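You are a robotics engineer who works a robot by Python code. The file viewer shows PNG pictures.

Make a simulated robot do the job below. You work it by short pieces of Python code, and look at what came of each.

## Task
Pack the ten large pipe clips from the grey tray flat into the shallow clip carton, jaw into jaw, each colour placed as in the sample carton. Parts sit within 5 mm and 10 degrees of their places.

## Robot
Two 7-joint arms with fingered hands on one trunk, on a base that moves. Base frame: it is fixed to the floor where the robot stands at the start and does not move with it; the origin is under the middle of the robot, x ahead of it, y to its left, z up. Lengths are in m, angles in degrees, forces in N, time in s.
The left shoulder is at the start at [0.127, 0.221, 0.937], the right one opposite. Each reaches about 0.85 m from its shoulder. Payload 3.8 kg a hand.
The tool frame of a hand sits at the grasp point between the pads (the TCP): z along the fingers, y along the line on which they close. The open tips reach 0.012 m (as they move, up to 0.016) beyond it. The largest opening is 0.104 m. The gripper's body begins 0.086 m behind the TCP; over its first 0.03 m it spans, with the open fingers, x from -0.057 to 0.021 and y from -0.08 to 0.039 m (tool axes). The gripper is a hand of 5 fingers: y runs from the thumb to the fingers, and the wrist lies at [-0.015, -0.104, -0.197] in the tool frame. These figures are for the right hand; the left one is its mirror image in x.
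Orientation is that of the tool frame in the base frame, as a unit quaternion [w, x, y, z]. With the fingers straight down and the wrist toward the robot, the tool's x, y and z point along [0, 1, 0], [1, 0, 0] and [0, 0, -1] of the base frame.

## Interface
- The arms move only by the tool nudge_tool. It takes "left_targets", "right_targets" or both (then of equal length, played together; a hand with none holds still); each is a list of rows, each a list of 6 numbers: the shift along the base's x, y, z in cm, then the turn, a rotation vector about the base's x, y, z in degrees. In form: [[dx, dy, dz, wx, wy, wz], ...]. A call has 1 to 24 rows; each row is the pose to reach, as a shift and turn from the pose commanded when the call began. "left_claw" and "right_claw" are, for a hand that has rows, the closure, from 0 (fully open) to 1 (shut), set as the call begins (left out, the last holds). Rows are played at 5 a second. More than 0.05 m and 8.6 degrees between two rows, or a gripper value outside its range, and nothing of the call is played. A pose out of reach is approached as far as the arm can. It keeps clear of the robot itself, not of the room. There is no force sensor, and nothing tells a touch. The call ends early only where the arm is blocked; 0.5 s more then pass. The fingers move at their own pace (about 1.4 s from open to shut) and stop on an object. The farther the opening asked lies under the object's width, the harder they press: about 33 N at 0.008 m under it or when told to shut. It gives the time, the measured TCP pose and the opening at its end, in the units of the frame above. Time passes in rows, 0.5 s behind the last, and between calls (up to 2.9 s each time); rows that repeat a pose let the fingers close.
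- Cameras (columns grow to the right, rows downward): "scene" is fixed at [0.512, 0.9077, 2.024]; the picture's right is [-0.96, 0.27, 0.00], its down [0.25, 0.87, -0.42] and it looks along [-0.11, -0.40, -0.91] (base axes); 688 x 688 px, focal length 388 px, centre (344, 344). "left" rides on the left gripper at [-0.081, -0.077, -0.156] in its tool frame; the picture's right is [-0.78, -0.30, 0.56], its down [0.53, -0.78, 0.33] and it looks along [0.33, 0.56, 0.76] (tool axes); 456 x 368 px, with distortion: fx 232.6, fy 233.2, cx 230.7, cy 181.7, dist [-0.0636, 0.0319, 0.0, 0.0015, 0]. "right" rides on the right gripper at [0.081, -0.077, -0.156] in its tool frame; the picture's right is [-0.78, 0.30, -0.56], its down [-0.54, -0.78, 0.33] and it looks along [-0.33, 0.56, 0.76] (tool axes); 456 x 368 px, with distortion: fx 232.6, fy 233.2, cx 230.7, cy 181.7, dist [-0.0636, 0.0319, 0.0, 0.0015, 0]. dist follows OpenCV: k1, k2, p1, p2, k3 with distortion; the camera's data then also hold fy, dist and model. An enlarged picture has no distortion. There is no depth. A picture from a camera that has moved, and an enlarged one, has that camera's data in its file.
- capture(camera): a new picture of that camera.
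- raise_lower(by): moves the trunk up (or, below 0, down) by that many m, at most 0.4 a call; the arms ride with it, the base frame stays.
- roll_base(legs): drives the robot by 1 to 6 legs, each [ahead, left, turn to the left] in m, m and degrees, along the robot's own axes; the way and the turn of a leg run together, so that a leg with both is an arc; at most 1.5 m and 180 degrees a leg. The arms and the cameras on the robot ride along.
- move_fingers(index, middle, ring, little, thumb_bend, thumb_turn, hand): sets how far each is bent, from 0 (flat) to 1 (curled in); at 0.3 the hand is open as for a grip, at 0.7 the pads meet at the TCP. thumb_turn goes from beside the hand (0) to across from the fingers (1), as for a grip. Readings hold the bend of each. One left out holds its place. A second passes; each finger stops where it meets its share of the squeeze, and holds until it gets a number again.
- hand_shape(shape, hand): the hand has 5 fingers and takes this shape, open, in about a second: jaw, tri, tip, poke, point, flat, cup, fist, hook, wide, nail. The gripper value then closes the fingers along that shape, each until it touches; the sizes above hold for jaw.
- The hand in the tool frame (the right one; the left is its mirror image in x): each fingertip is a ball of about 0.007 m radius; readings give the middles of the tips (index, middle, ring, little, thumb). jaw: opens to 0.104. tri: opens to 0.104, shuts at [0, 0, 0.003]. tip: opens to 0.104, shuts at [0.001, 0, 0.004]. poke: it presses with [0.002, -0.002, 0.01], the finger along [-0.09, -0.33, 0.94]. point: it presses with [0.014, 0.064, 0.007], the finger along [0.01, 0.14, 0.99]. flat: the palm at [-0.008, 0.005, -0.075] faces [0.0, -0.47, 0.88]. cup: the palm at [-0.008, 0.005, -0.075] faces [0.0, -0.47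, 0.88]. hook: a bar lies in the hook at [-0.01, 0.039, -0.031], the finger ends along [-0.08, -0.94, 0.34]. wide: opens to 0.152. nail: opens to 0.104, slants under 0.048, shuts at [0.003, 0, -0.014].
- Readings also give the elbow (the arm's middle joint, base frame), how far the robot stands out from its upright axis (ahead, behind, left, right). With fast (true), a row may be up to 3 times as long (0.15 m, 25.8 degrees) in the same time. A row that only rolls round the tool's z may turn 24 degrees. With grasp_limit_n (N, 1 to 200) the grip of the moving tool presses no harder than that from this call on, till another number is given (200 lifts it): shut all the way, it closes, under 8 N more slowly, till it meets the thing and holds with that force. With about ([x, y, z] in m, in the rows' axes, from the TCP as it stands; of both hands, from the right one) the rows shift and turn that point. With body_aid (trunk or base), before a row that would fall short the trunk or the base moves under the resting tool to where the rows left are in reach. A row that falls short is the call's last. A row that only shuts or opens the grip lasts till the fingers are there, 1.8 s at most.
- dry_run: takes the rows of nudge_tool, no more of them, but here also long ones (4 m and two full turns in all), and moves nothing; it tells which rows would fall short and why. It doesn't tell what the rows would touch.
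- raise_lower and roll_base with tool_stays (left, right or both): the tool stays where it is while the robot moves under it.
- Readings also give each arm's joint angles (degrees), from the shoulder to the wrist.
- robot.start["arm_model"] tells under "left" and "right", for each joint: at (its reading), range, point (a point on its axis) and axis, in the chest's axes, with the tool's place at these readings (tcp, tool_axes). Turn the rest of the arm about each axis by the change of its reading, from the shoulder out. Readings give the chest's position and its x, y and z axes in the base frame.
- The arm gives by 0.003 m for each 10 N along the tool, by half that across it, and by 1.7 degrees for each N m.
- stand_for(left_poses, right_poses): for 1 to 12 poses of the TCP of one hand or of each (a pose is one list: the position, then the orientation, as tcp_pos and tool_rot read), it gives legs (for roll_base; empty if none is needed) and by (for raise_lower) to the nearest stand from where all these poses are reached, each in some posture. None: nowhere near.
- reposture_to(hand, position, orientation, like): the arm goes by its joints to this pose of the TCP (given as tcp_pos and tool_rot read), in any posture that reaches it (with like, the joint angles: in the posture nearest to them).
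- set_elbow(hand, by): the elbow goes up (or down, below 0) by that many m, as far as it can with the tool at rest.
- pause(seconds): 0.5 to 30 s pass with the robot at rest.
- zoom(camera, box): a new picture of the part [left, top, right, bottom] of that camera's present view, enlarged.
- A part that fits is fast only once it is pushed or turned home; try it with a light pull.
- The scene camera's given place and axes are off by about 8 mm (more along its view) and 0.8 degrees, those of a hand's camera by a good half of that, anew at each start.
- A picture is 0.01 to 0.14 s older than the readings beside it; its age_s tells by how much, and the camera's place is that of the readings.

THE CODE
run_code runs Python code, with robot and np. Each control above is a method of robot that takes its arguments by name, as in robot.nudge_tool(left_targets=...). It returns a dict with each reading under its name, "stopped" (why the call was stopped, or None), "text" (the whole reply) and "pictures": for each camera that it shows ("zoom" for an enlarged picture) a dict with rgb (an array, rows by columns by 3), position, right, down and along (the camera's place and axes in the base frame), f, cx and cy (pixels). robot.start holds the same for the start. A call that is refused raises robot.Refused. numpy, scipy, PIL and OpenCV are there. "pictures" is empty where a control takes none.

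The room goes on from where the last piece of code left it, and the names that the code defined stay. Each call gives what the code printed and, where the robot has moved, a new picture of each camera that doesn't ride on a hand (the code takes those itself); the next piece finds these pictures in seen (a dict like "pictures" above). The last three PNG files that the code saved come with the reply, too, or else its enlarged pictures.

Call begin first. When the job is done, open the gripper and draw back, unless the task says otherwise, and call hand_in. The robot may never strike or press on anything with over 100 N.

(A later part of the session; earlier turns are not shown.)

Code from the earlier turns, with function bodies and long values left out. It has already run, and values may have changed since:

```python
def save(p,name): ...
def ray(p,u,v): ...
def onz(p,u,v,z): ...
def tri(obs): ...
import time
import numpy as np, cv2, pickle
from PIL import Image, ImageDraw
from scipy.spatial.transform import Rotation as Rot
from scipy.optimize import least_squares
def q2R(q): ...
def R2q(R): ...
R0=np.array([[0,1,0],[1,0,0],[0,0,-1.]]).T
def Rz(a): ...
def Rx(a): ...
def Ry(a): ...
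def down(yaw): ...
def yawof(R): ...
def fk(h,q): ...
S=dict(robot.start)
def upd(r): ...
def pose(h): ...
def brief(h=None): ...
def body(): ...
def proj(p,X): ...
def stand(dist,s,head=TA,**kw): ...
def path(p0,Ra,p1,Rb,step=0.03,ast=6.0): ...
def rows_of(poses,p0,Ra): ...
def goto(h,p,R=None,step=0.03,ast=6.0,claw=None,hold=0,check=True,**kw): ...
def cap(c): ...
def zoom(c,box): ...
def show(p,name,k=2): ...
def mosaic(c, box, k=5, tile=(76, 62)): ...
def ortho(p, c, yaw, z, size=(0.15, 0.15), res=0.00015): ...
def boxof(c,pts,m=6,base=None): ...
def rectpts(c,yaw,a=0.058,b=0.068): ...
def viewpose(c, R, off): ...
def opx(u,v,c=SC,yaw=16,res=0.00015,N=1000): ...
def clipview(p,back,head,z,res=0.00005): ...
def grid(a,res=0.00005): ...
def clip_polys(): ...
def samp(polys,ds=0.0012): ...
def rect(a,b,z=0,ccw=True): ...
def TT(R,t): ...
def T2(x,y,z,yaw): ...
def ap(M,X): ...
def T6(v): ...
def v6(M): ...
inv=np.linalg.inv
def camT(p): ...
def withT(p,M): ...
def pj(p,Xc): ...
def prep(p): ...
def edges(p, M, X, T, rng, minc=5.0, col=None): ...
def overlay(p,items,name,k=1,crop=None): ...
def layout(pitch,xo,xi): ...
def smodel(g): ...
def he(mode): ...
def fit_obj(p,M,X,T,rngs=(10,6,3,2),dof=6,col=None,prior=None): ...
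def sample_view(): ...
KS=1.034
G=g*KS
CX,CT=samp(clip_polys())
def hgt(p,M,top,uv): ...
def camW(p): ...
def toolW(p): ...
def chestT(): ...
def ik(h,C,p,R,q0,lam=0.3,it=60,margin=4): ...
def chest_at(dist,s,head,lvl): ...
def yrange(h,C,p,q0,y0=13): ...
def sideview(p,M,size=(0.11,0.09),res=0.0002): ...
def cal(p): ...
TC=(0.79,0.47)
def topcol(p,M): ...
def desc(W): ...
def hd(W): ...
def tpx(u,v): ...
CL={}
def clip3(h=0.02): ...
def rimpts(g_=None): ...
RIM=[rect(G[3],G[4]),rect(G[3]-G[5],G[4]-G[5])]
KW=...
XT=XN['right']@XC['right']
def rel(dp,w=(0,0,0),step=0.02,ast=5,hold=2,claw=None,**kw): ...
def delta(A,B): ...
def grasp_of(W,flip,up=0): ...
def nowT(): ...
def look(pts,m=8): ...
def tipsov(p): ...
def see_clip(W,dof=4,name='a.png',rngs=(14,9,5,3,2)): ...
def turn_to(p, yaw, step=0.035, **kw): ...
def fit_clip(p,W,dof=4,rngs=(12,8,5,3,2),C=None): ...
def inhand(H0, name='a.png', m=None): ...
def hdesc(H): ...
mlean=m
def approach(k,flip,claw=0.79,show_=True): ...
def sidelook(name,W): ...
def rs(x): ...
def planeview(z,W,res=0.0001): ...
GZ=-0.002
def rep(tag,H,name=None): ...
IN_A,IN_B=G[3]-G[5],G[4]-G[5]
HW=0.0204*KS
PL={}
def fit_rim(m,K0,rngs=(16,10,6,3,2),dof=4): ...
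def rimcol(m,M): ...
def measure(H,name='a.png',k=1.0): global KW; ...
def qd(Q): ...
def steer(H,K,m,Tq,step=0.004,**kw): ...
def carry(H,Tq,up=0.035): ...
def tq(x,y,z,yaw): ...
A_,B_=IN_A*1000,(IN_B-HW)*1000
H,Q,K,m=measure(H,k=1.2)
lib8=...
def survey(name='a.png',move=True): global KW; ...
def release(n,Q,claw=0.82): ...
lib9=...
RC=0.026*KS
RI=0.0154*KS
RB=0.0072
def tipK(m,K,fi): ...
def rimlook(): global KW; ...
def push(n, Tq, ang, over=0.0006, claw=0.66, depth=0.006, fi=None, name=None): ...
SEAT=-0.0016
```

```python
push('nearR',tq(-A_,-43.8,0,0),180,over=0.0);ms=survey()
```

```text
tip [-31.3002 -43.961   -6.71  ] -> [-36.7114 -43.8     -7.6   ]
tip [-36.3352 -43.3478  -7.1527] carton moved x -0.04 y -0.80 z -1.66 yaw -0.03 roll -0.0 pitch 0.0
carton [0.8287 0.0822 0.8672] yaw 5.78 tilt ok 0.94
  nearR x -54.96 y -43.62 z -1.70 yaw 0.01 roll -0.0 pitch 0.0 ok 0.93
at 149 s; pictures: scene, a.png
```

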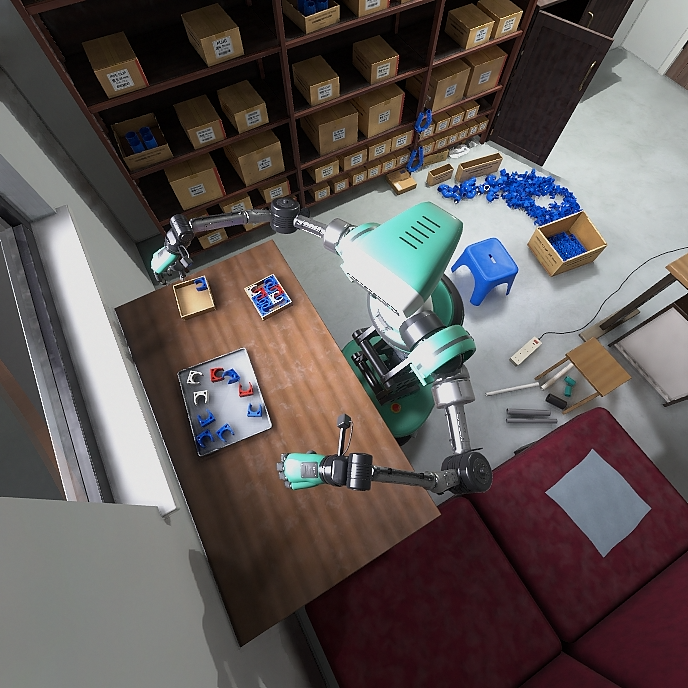

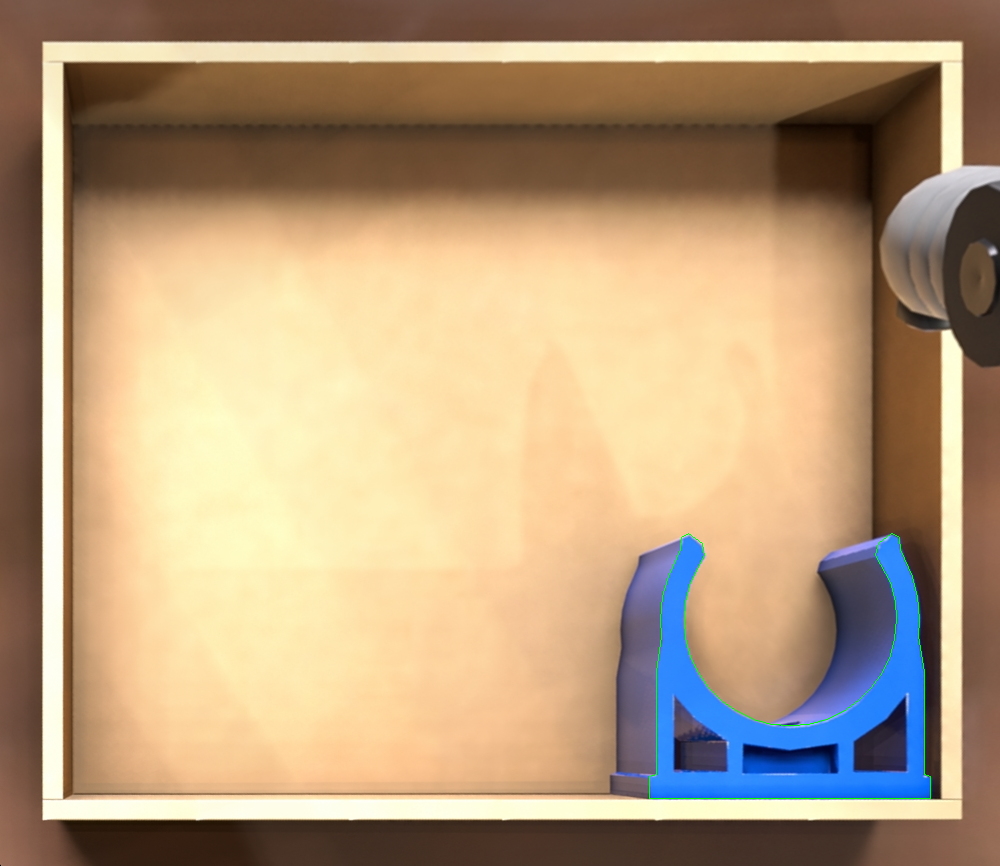

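```python
goto('right',[0.80,0.22,0.95],down(0),claw=0.81);goto('right',[0.80,0.37,0.935],down(-10),hold=2)
m=look(np.array([[0.72,0.36,0.86],[0.83,0.36,0.86],[0.83,0.46,0.87],[0.72,0.46,0.87]]),10);show(m,'b.png',1.3)
CL['r1'],ok=fit_clip(m,CL['r1']);print(desc(CL['r1']),ok)
# leaning clip from picked points in the earlier picture
obj=np.array([[0,0.0211,0],[0,-0.0211,0],[0.0398,0.0152,0],[0.0398,-0.0152,0],[0.0157,0.0175,0],[0.0157,-0.0175,0]])
uv=np.array([[204,343],[305,483],[351,266],[424,368],[263,320],[349,434]],float)
Cl=camW(mlean);W0=T2(0.735,0.405,0.86,25)@TT(Ry(-30),[0,0,0])
so=least_squares(lambda x:(pj(mlean,ap(inv(Cl)@W0@T6(x),obj))-uv).ravel(),np.zeros(6),x_scale=1e-3)
Wb,ok=fit_clip(mlean,W0@T6(so.x),6,(5,4,3,2));print(desc(Wb),ok)
Wb,ok=fit_clip(m,Wb,6,(14,10,6,3,2));print(desc(Wb),ok)
Ci=inv(camW(m));overlay(m,[(Ci@Wb,clip3(),'lime'),(Ci@CL['r1'],clip_polys(),'yellow')],'a.png',1.3)
print(ap(inv(CL['r1'])@Wb,clip3()[-1][8:15])*1000)
```

```text
[0.8131 0.3902 0.8647] yaw 175.47 tilt(x,y) [-0.  0.] 0.9649805447470817
[0.7327 0.4063 0.8599] yaw 25.79 tilt(x,y) [ -0.  -39.6] 0.9182879377431906
[0.7329 0.4054 0.8604] yaw 25.85 tilt(x,y) [ -0.1 -37.1] 0.7470817120622568
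[[ 36.6289 -15.7352   2.3405]
 [ 35.4984 -16.5775   3.4017]
 [ 35.6455 -17.8097   3.7743]
 [ 37.7031 -18.8809   2.834 ]
 [ 39.1205 -18.5296   1.7718]
 [ 40.7982 -15.0295  -0.6596]
 [ 42.424  -13.2377  -2.4067]]
at 153 s; pictures: scene, b.png, a.png
```

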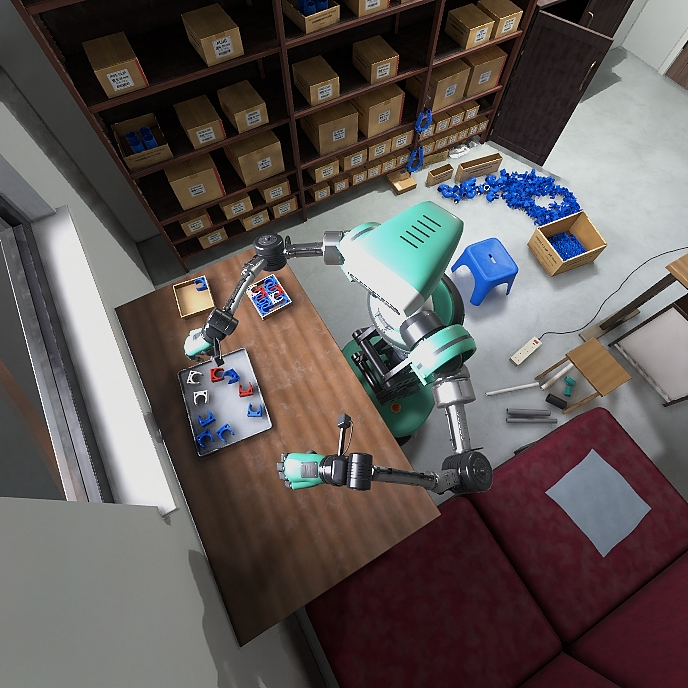

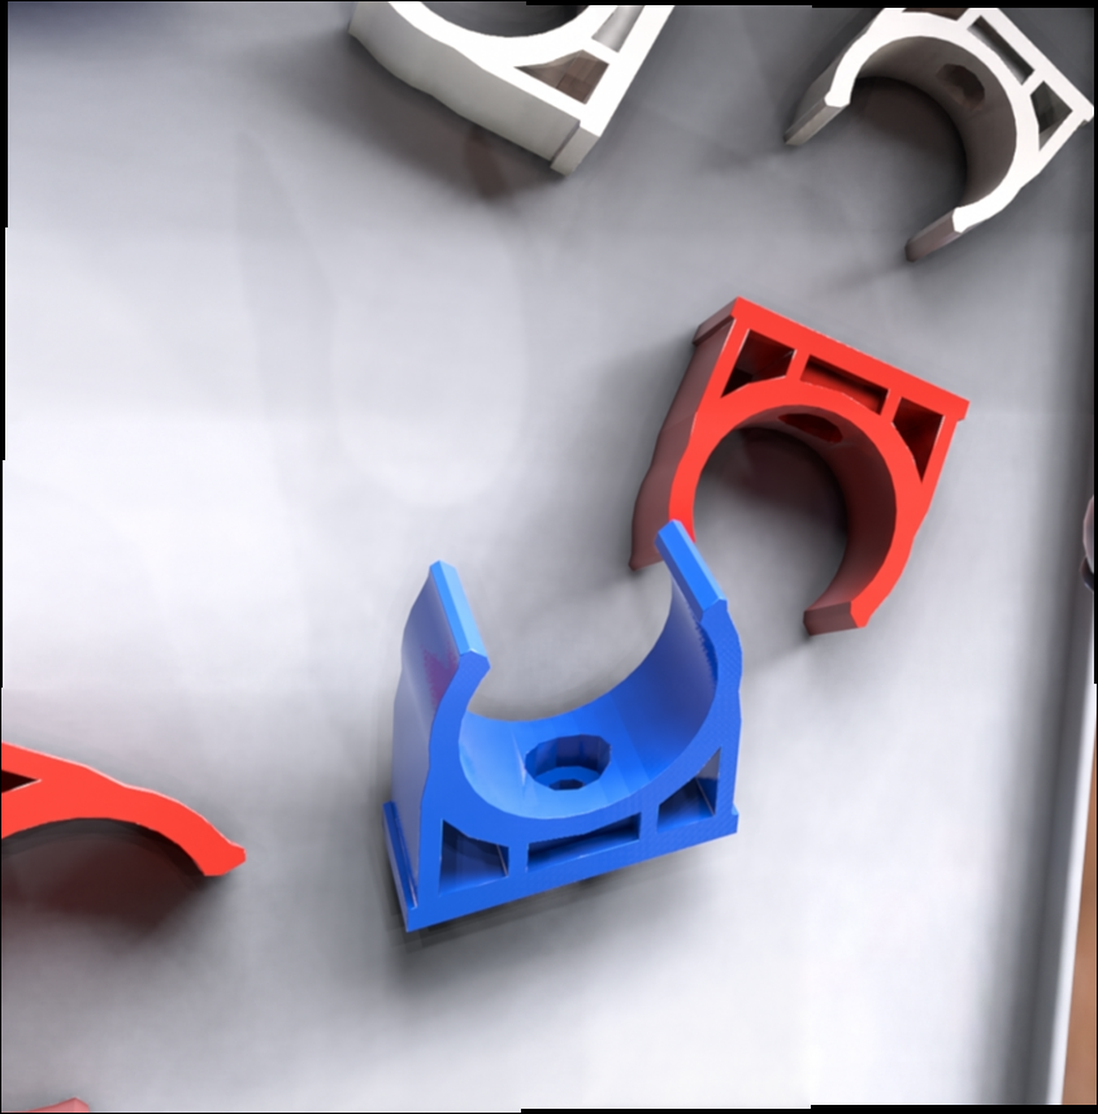

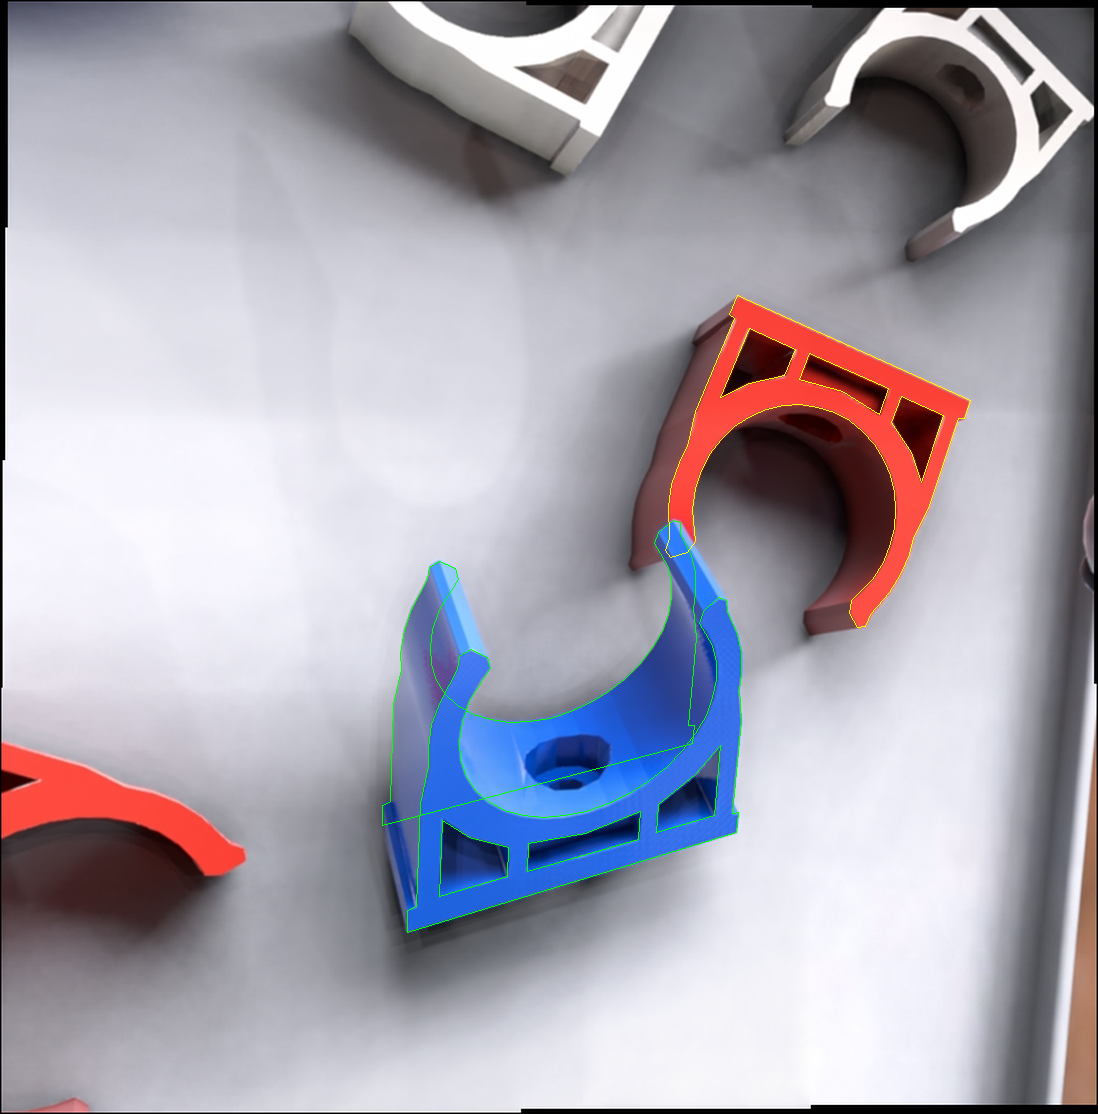

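```python
def grasp_of(W,flip,up=0):
    y=hd(W)+(180 if flip else 0);y=(y+180)%360-180
    R=down(y);gx=0.0055+(-0.001 if flip else 0.001)
    p=ap(T2(*W[:3,3],hd(W)),[[gx,0,GZ+up]])[0]
    return TT(R,p)
k='r1';W=CL[k]
Gp=grasp_of(W,True,0.04);Gp[:3,:3]=Rz(8)@Gp[:3,:3]
goto('right',Gp[:3,3],Gp[:3,:3],claw=0.81,hold=2)
W,ok,m=see_clip(W,name=None);print(desc(W),ok)
for up in (0.014,0.0):
    Gp=grasp_of(W,True,up);Gp[:3,:3]=Rz(8)@Gp[:3,:3]
    rel(*delta(toolW(m),Gp),step=0.005)
    W,ok,m=see_clip(W,name='a.png');print(desc(W),ok)
H0=inv(toolW(m))@W;print(hdesc(H0))
show(cap('right'),'b.png')
```

```text
[0.8126 0.3913 0.864 ] yaw 175.38 tilt(x,y) [0. 0.] 0.7431906614785992
[0.8137 0.3907 0.8646] yaw 175.45 tilt(x,y) [0. 0.] 0.708171206225681
[0.8134 0.3907 0.8634] yaw 175.39 tilt(x,y) [-0.  0.] 0.7120622568093385
[ 0.0036 -0.0007  0.0018] yaw 171.82 tilt(x,y) [-0.2  0.1]
at 157 s; pictures: scene, a.png, b.png
```

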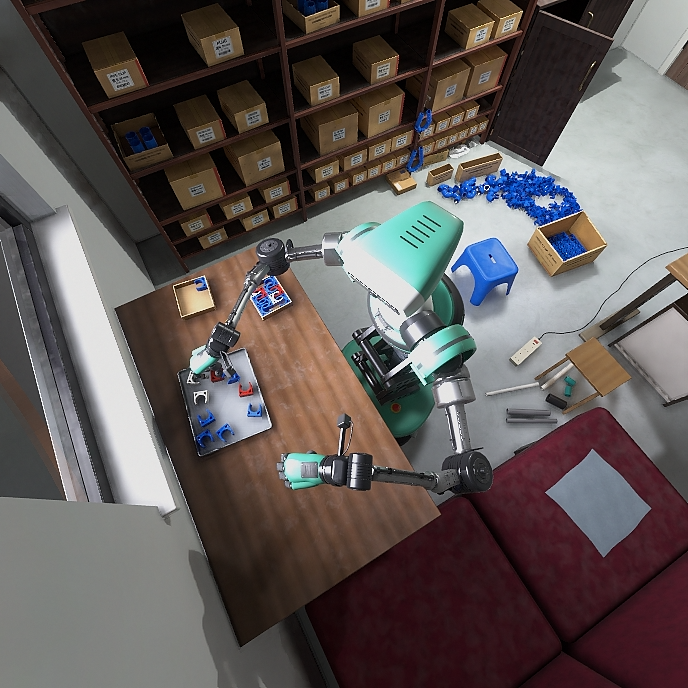

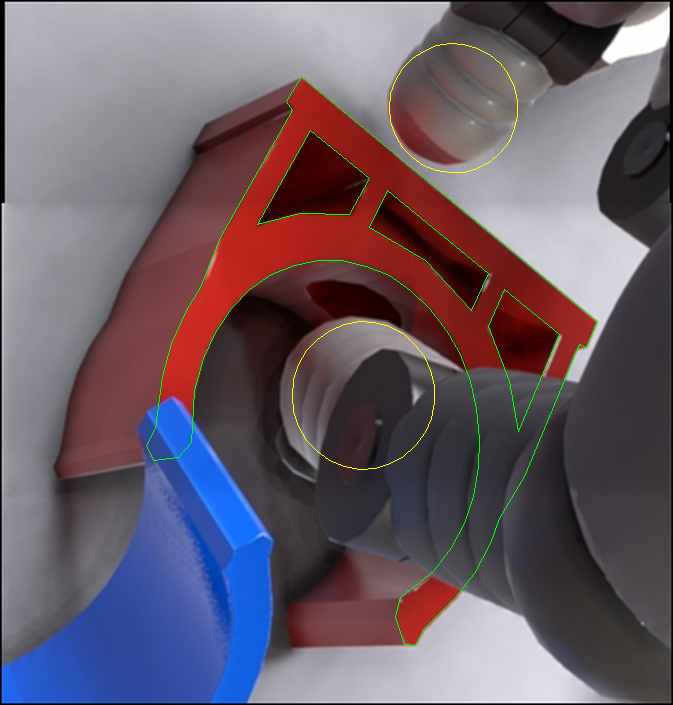

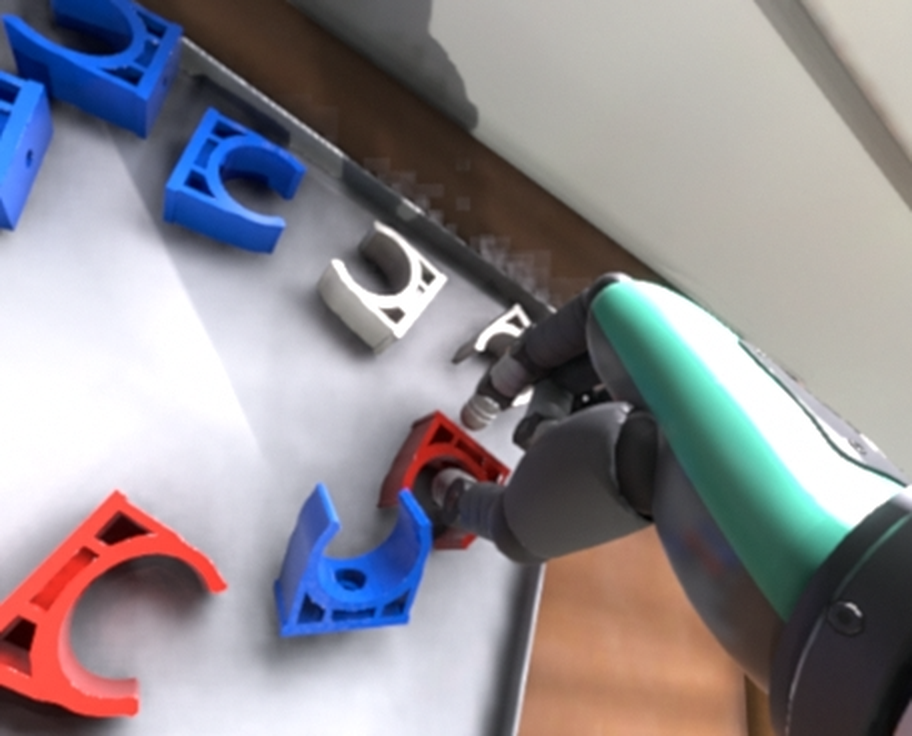

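```python
def close(): upd(robot.nudge_tool(right_targets=[[0]*6]*10,right_claw=1.0,grasp_limit_n=3))
close();H=rep('closed',H0,'a.png')
rel([0.003,-0.006,0.0007],[0,0,24],ast=2)
show(cap('right'),'b.png');H=rep('turned',H,'c.png')
```

```text
closed [ 0.0054 -0.0011 -0.0016] yaw 178.14 tilt(x,y) [-0.6 -0.5] ok 0.27 0.0081 [0.0013, 0.0119, 0.0032] [0.0002, -0.0101, 0.0021]
turned [ 0.0041 -0.0024 -0.0006] yaw 174.38 tilt(x,y) [-3.9 -3.4] ok 0.19 0.0107 [0.0013, 0.0119, 0.0032] [0.001, -0.0119, 0.0028]
at 163 s; pictures: scene, a.png, b.png, c.png
```

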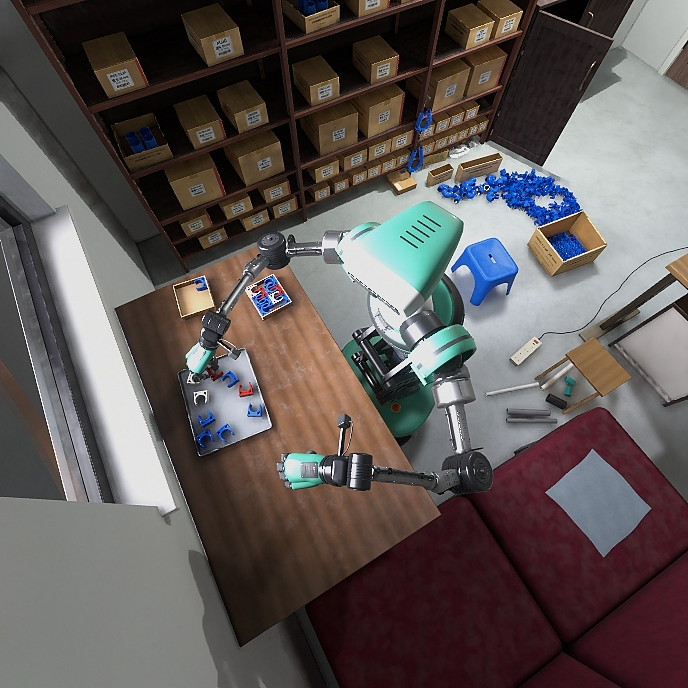

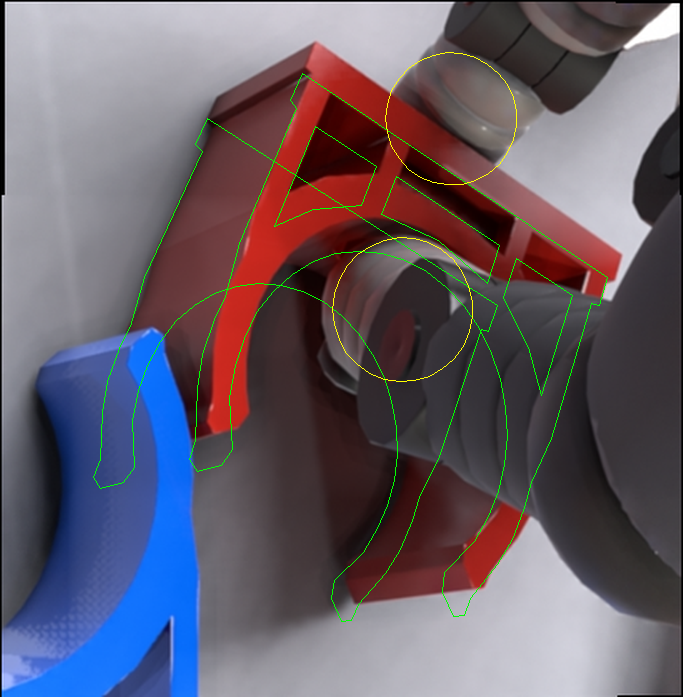

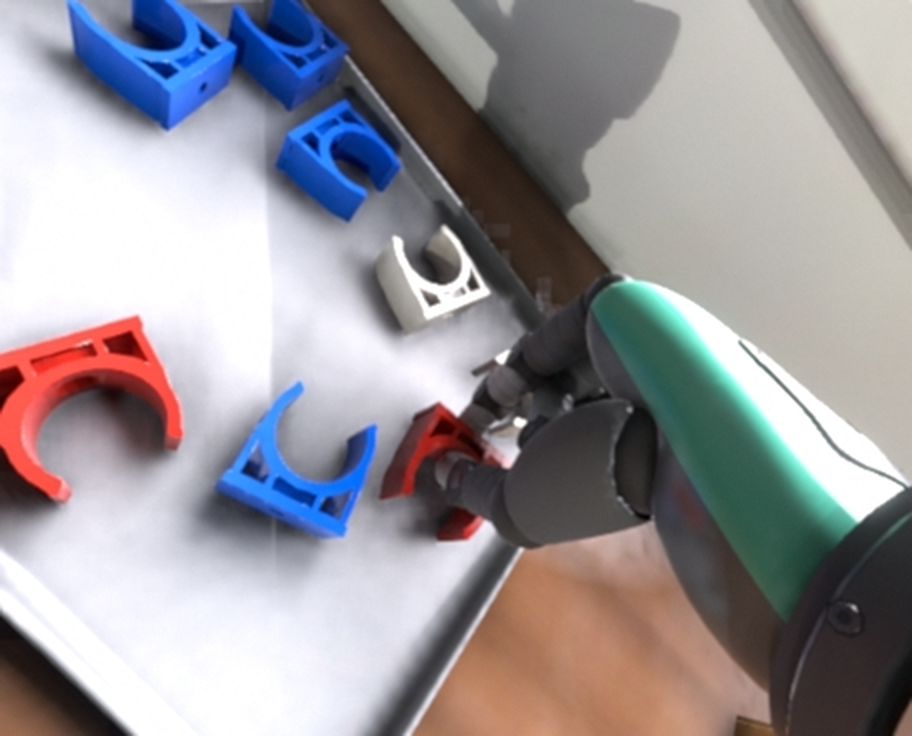

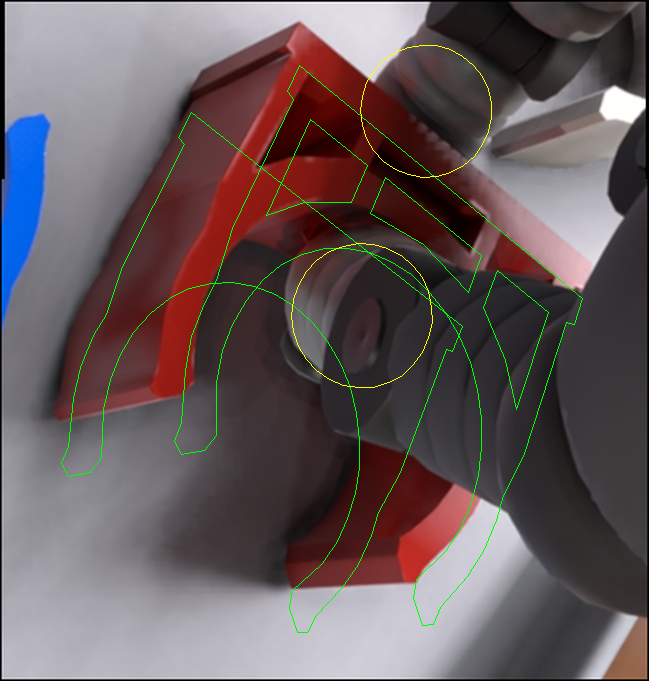

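```python
lib10=r'''
def coarse(m,M,lim,n=6000,seed=0,top=6):
    # random search on oriented edge strength; M clip->camera, lim: ranges (x,y,z m; roll,pitch,yaw deg)
    g=cv2.GaussianBlur(np.sqrt(m['rgb'].astype(np.float32)*255),(0,0),1.2)
    gx,gy=cv2.Sobel(g,cv2.CV_32F,1,0)/8,cv2.Sobel(g,cv2.CV_32F,0,1)/8
    mag=np.sqrt((gx*gx+gy*gy).sum(2));ang=0.5*np.arctan2(2*(gx*gy).sum(2),(gx*gx-gy*gy).sum(2))
    e=cv2.Canny(cv2.GaussianBlur(g,(0,0),0.5).astype(np.uint8),14,30,L2gradient=True)>0
    D=[]
    for b in range(8):
        mk=e&(np.abs((ang-b*np.pi/8+np.pi/2)%np.pi-np.pi/2)<np.pi/9)
        D.append(cv2.distanceTransform((~mk).astype(np.uint8),cv2.DIST_L2,3))
    D=np.array(D);Hh,Ww=e.shape;X,T=CX[::2],CT[::2];rg=np.random.default_rng(seed)
    lim=np.r_[lim[:3],np.radians(lim[3:])];piv=np.array([0.0055,0,-0.005])
    def cost(v,cap):
        R=Rot.from_rotvec(v[:,3:]).as_matrix();Xo=np.einsum('nij,kj->nki',R,X-piv)+piv+v[:,None,:3];To=np.einsum('nij,kj->nki',R,T)
        a=Xo@M[:3,:3].T+M[:3,3];b=a+1e-4*To@M[:3,:3].T
        qa=a[...,:2]/a[...,2:];qb=b[...,:2]/b[...,2:]-qa;bi=np.round((np.arctan2(qb[...,1],qb[...,0])+np.pi/2)/(np.pi/8)).astype(int)%8
        u=np.clip((qa[...,0]*m['f']+m['cx']).round().astype(int),0,Ww-1);w=np.clip((qa[...,1]*m['f']+m['cy']).round().astype(int),0,Hh-1)
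        return np.minimum(D[bi,w,u],cap).mean(1)
    v=rg.uniform(-1,1,(n,6))*lim;v[0]=0;c=cost(v,12);v=v[np.argsort(c)[:60]]
    for sc,cp in ((0.2,10),(0.12,8),(0.08,6),(0.05,5),(0.03,4)):
        vv=v[:,None]+rg.normal(size=(len(v),40,6))*lim*sc;vv[:,0]=v;c=cost(vv.reshape(-1,6),cp).reshape(len(v),40)
        v=vv[np.arange(len(v)),c.argmin(1)];c=c.min(1)
    out=[]
    for x in v[np.argsort(c)[:top]]:
        R=Rot.from_rotvec(x[3:]).as_matrix();out.append(M@TT(R,piv-R@piv+x[:3]))
    return out
def fit_wide(m,M,lim=(0.004,0.004,0.005,10,18,12),dof=6):
    best=None
    for M1 in coarse(m,M,np.array(lim,float)):
        M2,ok=fit_obj(m,M1,CX,CT,(5,3,2,2),dof=dof)
        if best is None or ok>best[1]: best=(M2,ok)
    return best
def inhand(H0,name='a.png',m=None):
    if m is None: m=look(ap(nowT()@H0,np.vstack(clip3())),12)
    M,ok=fit_obj(m,inv(XT)@H0,CX,CT,(4,3,2,2),dof=6)
    if ok<0.66:
        M2,ok2=fit_wide(m,inv(XT)@H0)
        if ok2>ok+0.02: M,ok=M2,ok2
    H=XT@M
    if name: overlay(m,[(M,clip3(),'lime')]+tipsov(m),name,1.6)
    return H,ok,m
'''
open('lib10.py','w').write(lib10);exec(lib10)
t=time.time();H=rep('now',H0,'a.png');print(time.time()-t)
```

```text
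now [0.0069 0.0001 0.0022] yaw 172.05 tilt(x,y) [-0.2 -0.4] ok 0.74 0.0107 [0.0013, 0.0119, 0.0032] [0.001, -0.0119, 0.0028]
6.617427110671997
at 163 s; pictures: a.png
```

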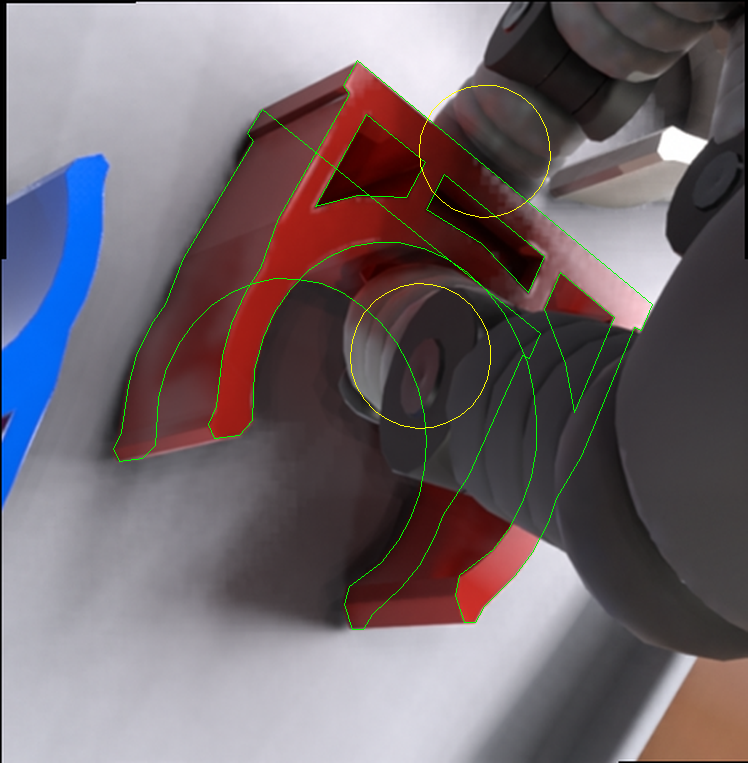

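```python
rel([0,0,0.004],step=0.002);H=rep('up4',H,'a.png')
upd(robot.pause(seconds=2));H=rep('2s',H)
```

```text
up4 [ 0.0068 -0.0001  0.0021] yaw 176.76 tilt(x,y) [0.2 0.5] ok 0.71 0.0102 [0.0013, 0.0119, 0.0032] [-0.0001, -0.0107, 0.0021]
2s [0.007  0.     0.0021] yaw 176.11 tilt(x,y) [0.2 1. ] ok 0.71 0.0096 [0.0013, 0.0119, 0.0032] [-0.0006, -0.0099, 0.0032]
at 166 s; pictures: scene, a.png
```

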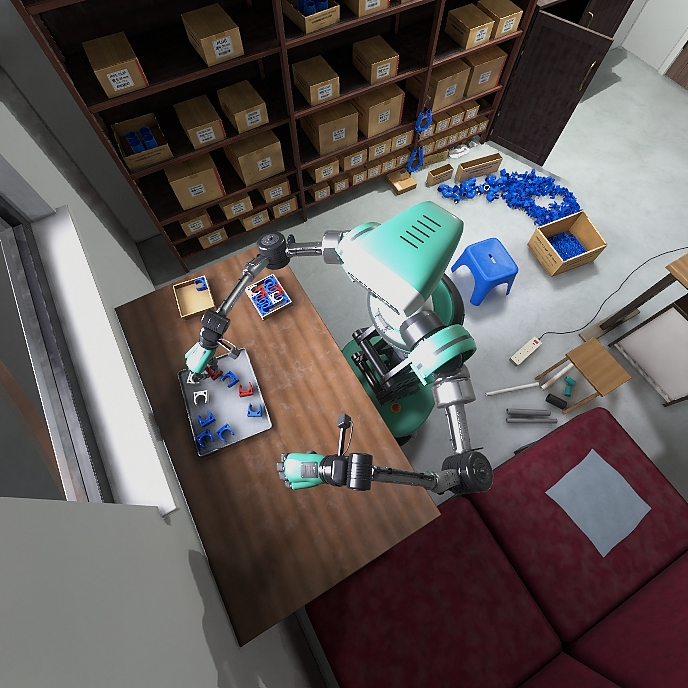

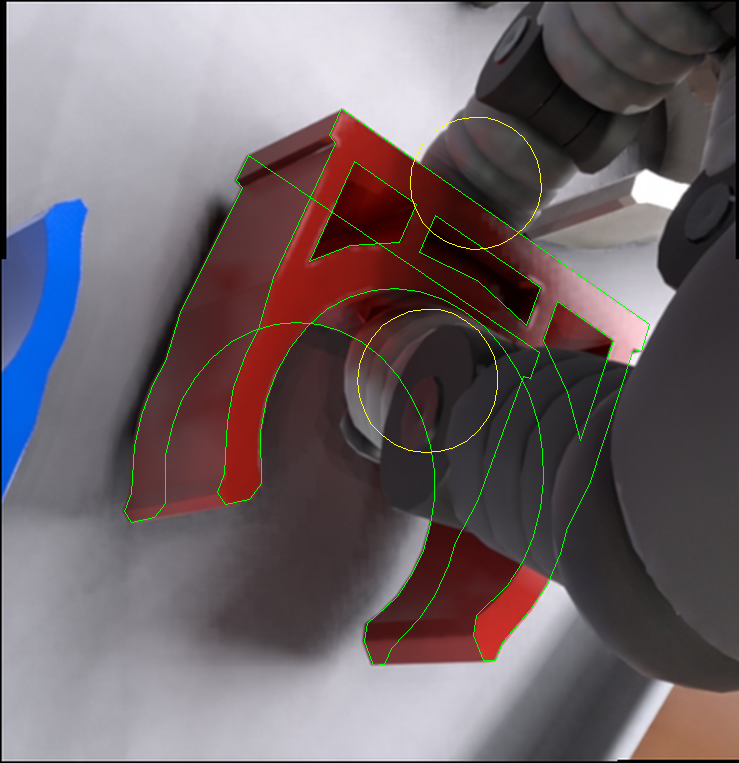

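```python
rel([0,0,0.035],step=0.008);H=rep('up',H)
m=look(np.array([[0.68,0.32,0.86],[0.83,0.36,0.86],[0.83,0.5,0.86],[0.68,0.5,0.86]]),6)
M,ok=fit_wide(m,inv(camW(m))@T2(0.745,0.412,0.864,25),(0.012,0.012,0.001,0.1,0.1,20),4);CL['b1']=camW(m)@M;print(desc(CL['b1']),ok)
Image.fromarray(ortho(cal(m),TC,0,0.864,size=(0.33,0.27),res=0.0003)).save('a.png')
```

```text
up [0.007  0.     0.0021] yaw 176.05 tilt(x,y) [0.1 0.8] ok 0.71 0.0096 [0.0013, 0.0119, 0.0032] [-0.0006, -0.0099, 0.0032]
[0.7408 0.4106 0.863 ] yaw 27.71 tilt(x,y) [-0.1  0. ] 0.8910505836575876
at 168 s; pictures: scene, a.png
```

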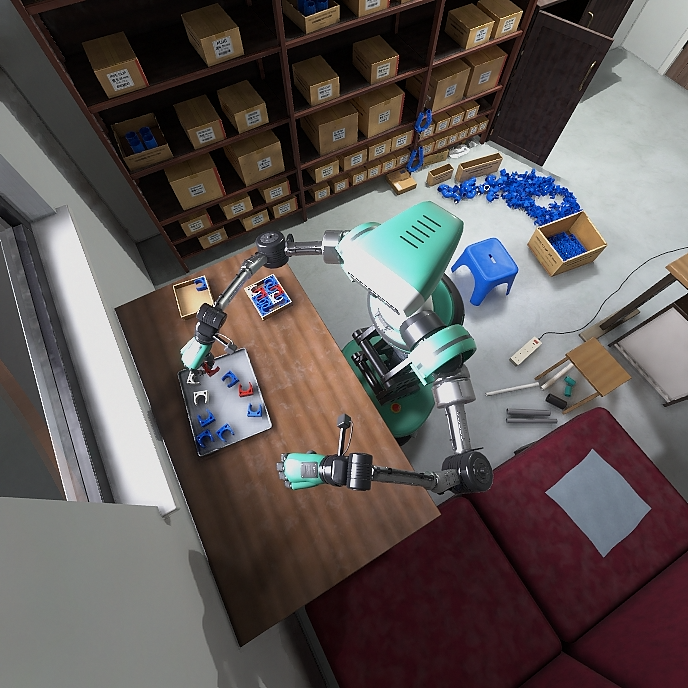

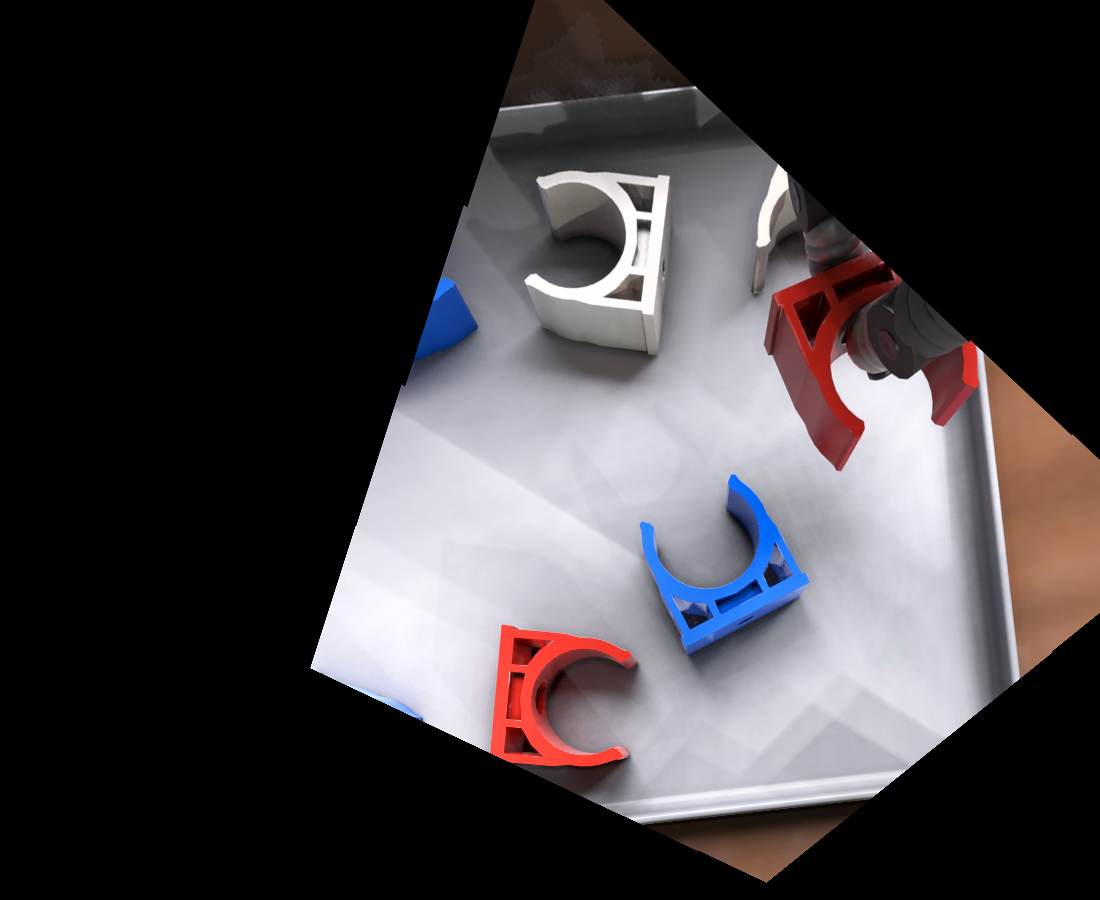

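```python
ZT=0.8641
def setdown(k,H,x,y,head,yawhint):
    Gt=T2(x,y,ZT+0.035,head)@inv(H);yw=yawof(Gt[:3,:3]);yw=yawhint+(yw-yawhint+180)%360-180
    turn_to(Gt[:3,3]+[0,0,0.01],yw,step=0.02)
    Gt=T2(x,y,ZT+0.010,head)@inv(H);goto('right',Gt[:3,3],Gt[:3,:3],step=0.008,hold=2)
    H,ok,m=inhand(H,None);print(hdesc(H),ok);assert ok>0.45
    rel(*delta(toolW(m),T2(x,y,ZT+0.0006,head)@inv(H)),step=0.003)
    upd(robot.nudge_tool(right_targets=[[0]*6]*3,right_claw=0.81))
    rel([0,0,0.035],step=0.008)
    W,ok,m=see_clip(T2(x,y,ZT,head));CL[k]=W;print(k,desc(W),ok)
setdown('r1',H,0.775,0.497,-80,100);brief('right')
```

```text
[0.0069 0.     0.0021] yaw 176.16 tilt(x,y) [0.  0.7] 0.688715953307393
r1 [0.7756 0.4976 0.8639] yaw -80.04 tilt(x,y) [-0.  0.] 0.7315175097276264
right [0.7752 0.4889 0.8962] yaw 103.6 z [ 0.0049 -0.0075 -1.    ] w 0.0194 q [101.8, 9.2, -60.8, 35.0, 97.3, -87.8, -65.1] elb [0.5343, 0.2303, 1.0375]
at 177 s; pictures: scene, a.png
```

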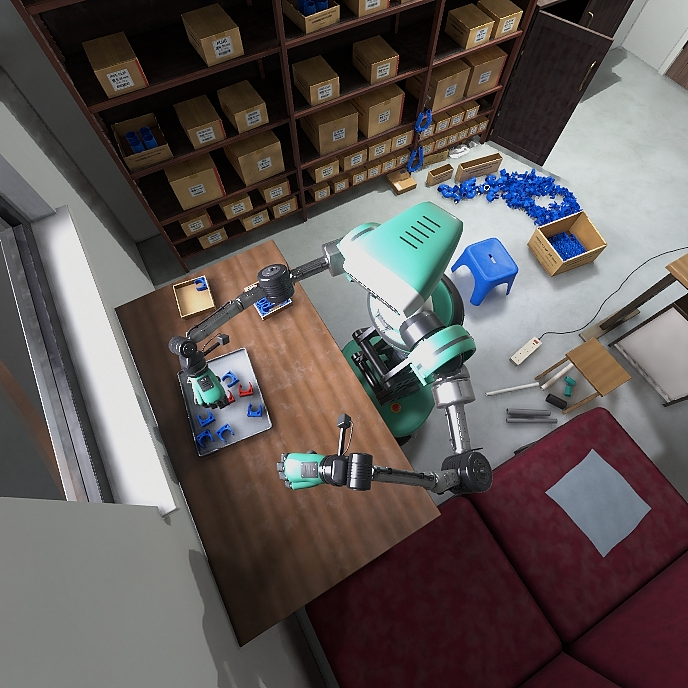

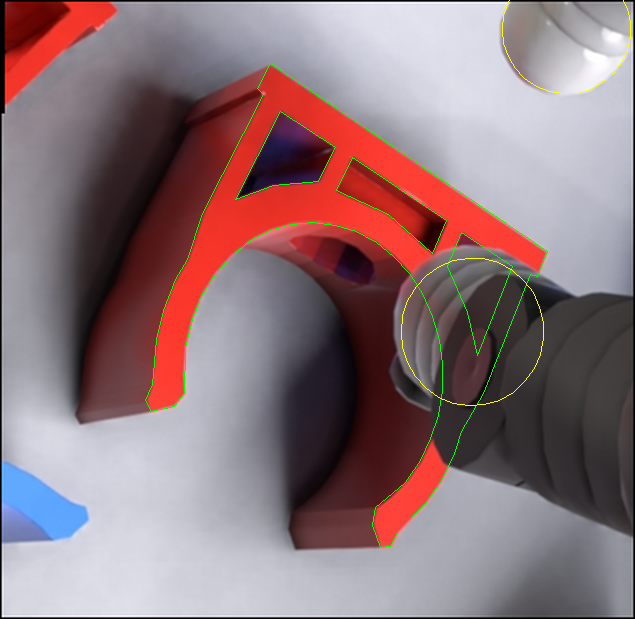

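```python
def see_clip(W,dof=4,name='a.png',rngs=(14,9,5,3,2)):
    m=look(ap(W,np.vstack(clip3())),10);C=camW(m);W=T2(*W[:3,3],hd(W));W2,ok=fit_clip(m,W,dof,rngs)
    if ok<0.6:
        M,ok2=fit_wide(m,inv(C)@W,(0.005,0.005,0.002,0.1,0.1,8),4)
        if ok2>ok: W2,ok=C@M,ok2
    if name: overlay(m,[(inv(C)@W2,clip_polys(),'lime')]+tipsov(m),name,1.6)
    return W2,ok,m
def pick(k,flip,claw=0.80,name='a.png'):
    W=CL[k];Gp=grasp_of(W,flip,0.03)
    p,R=pose('right')
    if p[2]<0.91: rel([0,0,0.915-p[2]],step=0.015,hold=0)
    turn_to(np.r_[Gp[:2,3],0.925],yawof(Gp[:3,:3]),claw=claw);goto('right',Gp[:3,3],Gp[:3,:3],hold=2)
    for up in (0.015,0.0):
        W,ok,m=see_clip(W,name=None);assert ok>0.45,ok
        rel(*delta(toolW(m),grasp_of(W,flip,up)),step=0.005)
    W,ok,m=see_clip(W,name=None);dp,w=delta(toolW(m),grasp_of(W,flip,0))
    if abs(dp[2])>0.0005 or np.linalg.norm(dp[:2])>0.001:
        rel(dp,w);W,ok,m=see_clip(W,name=None)
    CL[k]=W;H=inv(toolW(m))@W;print(k,desc(W)[:36],'| open',hdesc(H),'ok %.2f'%ok)
    close();H=rep('closed',H)
    rel([0,0,0.004],step=0.002);H=rep('up4',H,name)
    assert S['right_grip_width']>0.005 and H[2,3]<-0.0005
    return H
H=pick('b1',False)
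carry(H,tq(-A_+27,B_-2,0,0),0.03);H,Q,K,m=measure(H,'b.png')
```

```text
b1 [0.7413 0.4108 0.864 ] yaw 27.62 til | open [-0.0067  0.0005  0.0025] yaw 0.19 tilt(x,y) [-0.1  0. ] ok 0.77
closed [-0.0054  0.0005  0.0023] yaw 2.17 tilt(x,y) [-0.   0.2] ok 0.70 0.0023 [0.0009, 0.0111, 0.0053] [0.0011, -0.0114, 0.0044]
up4 [-0.0049  0.0005  0.0019] yaw 2.12 tilt(x,y) [-0.5  1.7] ok 0.73 0.0022 [0.0009, 0.0111, 0.0053] [0.0011, -0.0114, 0.0044]
Traceback (most recent call last):
  File "code55", line 25, in <module>
    H=pick('b1',False)
  File "code55", line 23, in pick
    assert S['right_grip_width']>0.005 and H[2,3]<-0.0005
           ^^^^^^^^^^^^^^^^^^^^^^^^^^^^^^^^^^^^^^^^^^^^^^
AssertionError
at 190 s; pictures: scene, a.png
```

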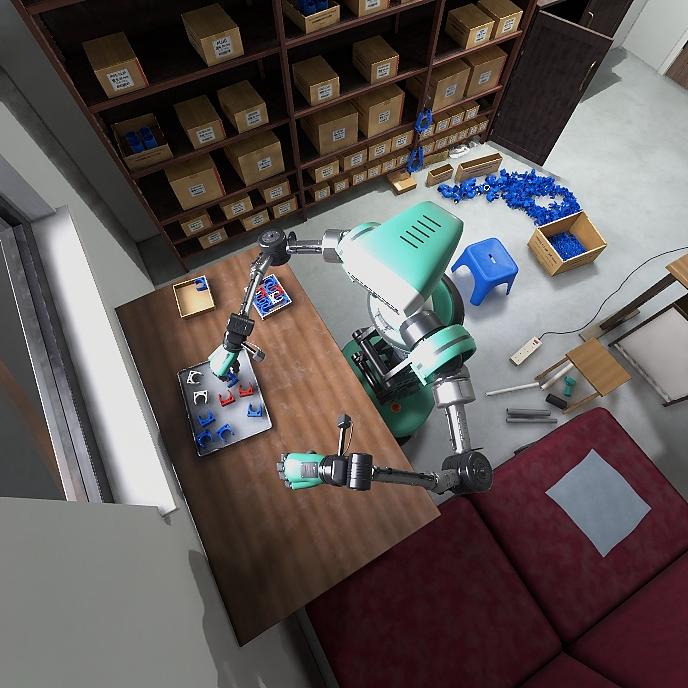

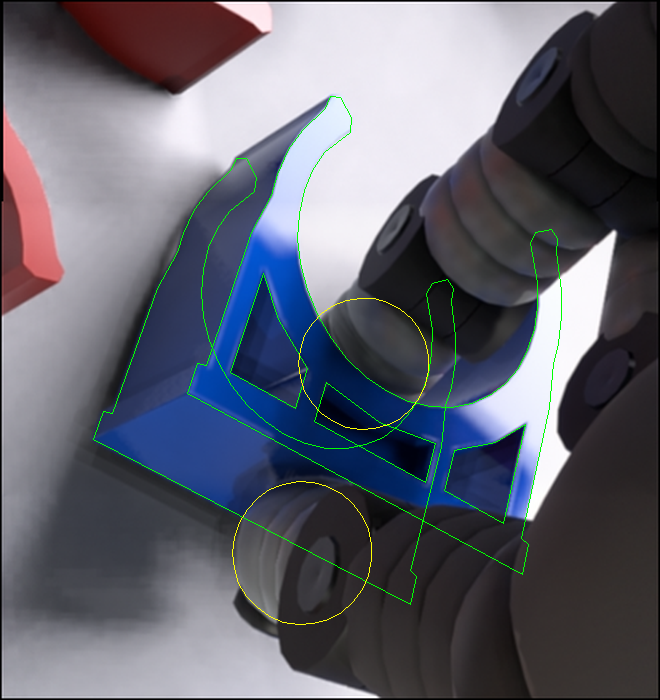

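```python
H=TT(R0.T,[0,0,0])@T2(-0.0049,0.0005,0.0019,2.1)
print(S['right_bend'],S['right_fingertips'])
upd(robot.pause(seconds=3));H=rep('3s',H)
rel([0,0,0.003],step=0.001);H=rep('up7',H);print(S['right_bend'])
```

```text
[0.65, 0.96, 0.98, 0.99, 0.69, 1.0] [[0.0009, 0.0111, 0.0053], [-0.0092, -0.0029, -0.0524], [-0.025, -0.0078, -0.0606], [-0.0365, -0.0072, -0.0662], [0.0011, -0.0114, 0.0044]]
3s [-0.0047  0.0012  0.0021] yaw -1.00 tilt(x,y) [-0.2  2.5] ok 0.68 0.0024 [0.0009, 0.0111, 0.0053] [0.0018, -0.0109, 0.0033]
up7 [-0.0047  0.0012  0.0022] yaw -0.93 tilt(x,y) [-0.2  2.5] ok 0.70 0.0026 [0.0009, 0.0111, 0.0053] [0.0018, -0.0109, 0.0033]
[0.65, 0.97, 0.99, 1.0, 0.69, 1.0]
at 195 s; pictures: scene, 873_zoom.png, 874_zoom.png, 875_zoom.png
```

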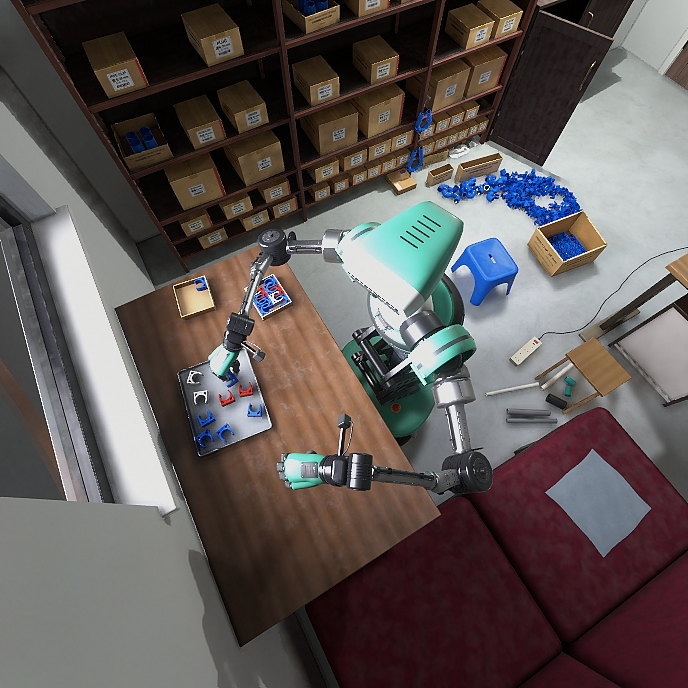

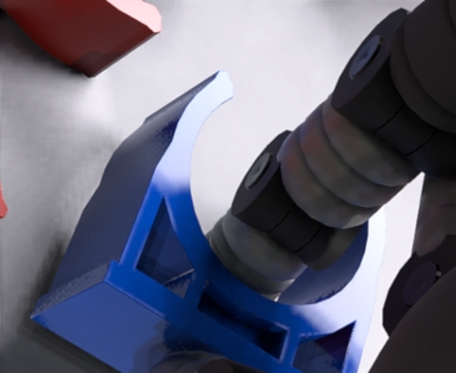

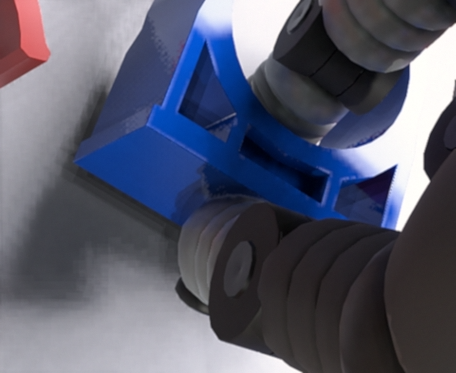

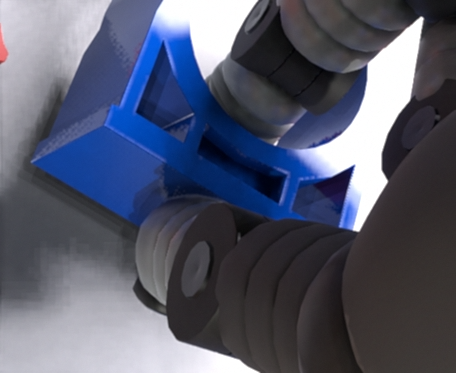

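```python
rel([0,0,-0.0065],step=0.002)
upd(robot.nudge_tool(right_targets=[[0]*6]*3,right_claw=0.82))
W,ok,m=see_clip(CL['b1'],name=None);rel(*delta(toolW(m),grasp_of(W,False,0.0003)));W,ok,m=see_clip(W,name=None);CL['b1']=W
H=inv(toolW(m))@W;print('open',hdesc(H))
upd(robot.nudge_tool(right_targets=[[0]*6]*8,right_claw=0.915,grasp_limit_n=3));H=rep('0.915',H)
rel([0,0,0.004],step=0.002);H=rep('up4',H)
upd(robot.pause(seconds=3));H=rep('3s',H,'a.png')
```

```text
open [-0.0053  0.0003  0.0016] yaw -0.23 tilt(x,y) [ 0.2 -0.4]
0.915 [-0.0065  0.0004  0.0021] yaw 1.94 tilt(x,y) [0.3 0.2] ok 0.74 0.0113 [0.0009, 0.0099, 0.0036] [0.0001, -0.0132, 0.0019]
up4 [-0.0063  0.0003  0.002 ] yaw 1.69 tilt(x,y) [0.1 1. ] ok 0.76 0.0113 [0.0009, 0.0099, 0.0036] [0.0001, -0.0132, 0.0019]
3s [-0.0061  0.0007  0.0022] yaw -0.10 tilt(x,y) [0.2 2.1] ok 0.77 0.012 [0.0009, 0.0099, 0.0036] [0.0009, -0.0131, 0.0022]
at 204 s; pictures: scene, a.png
```

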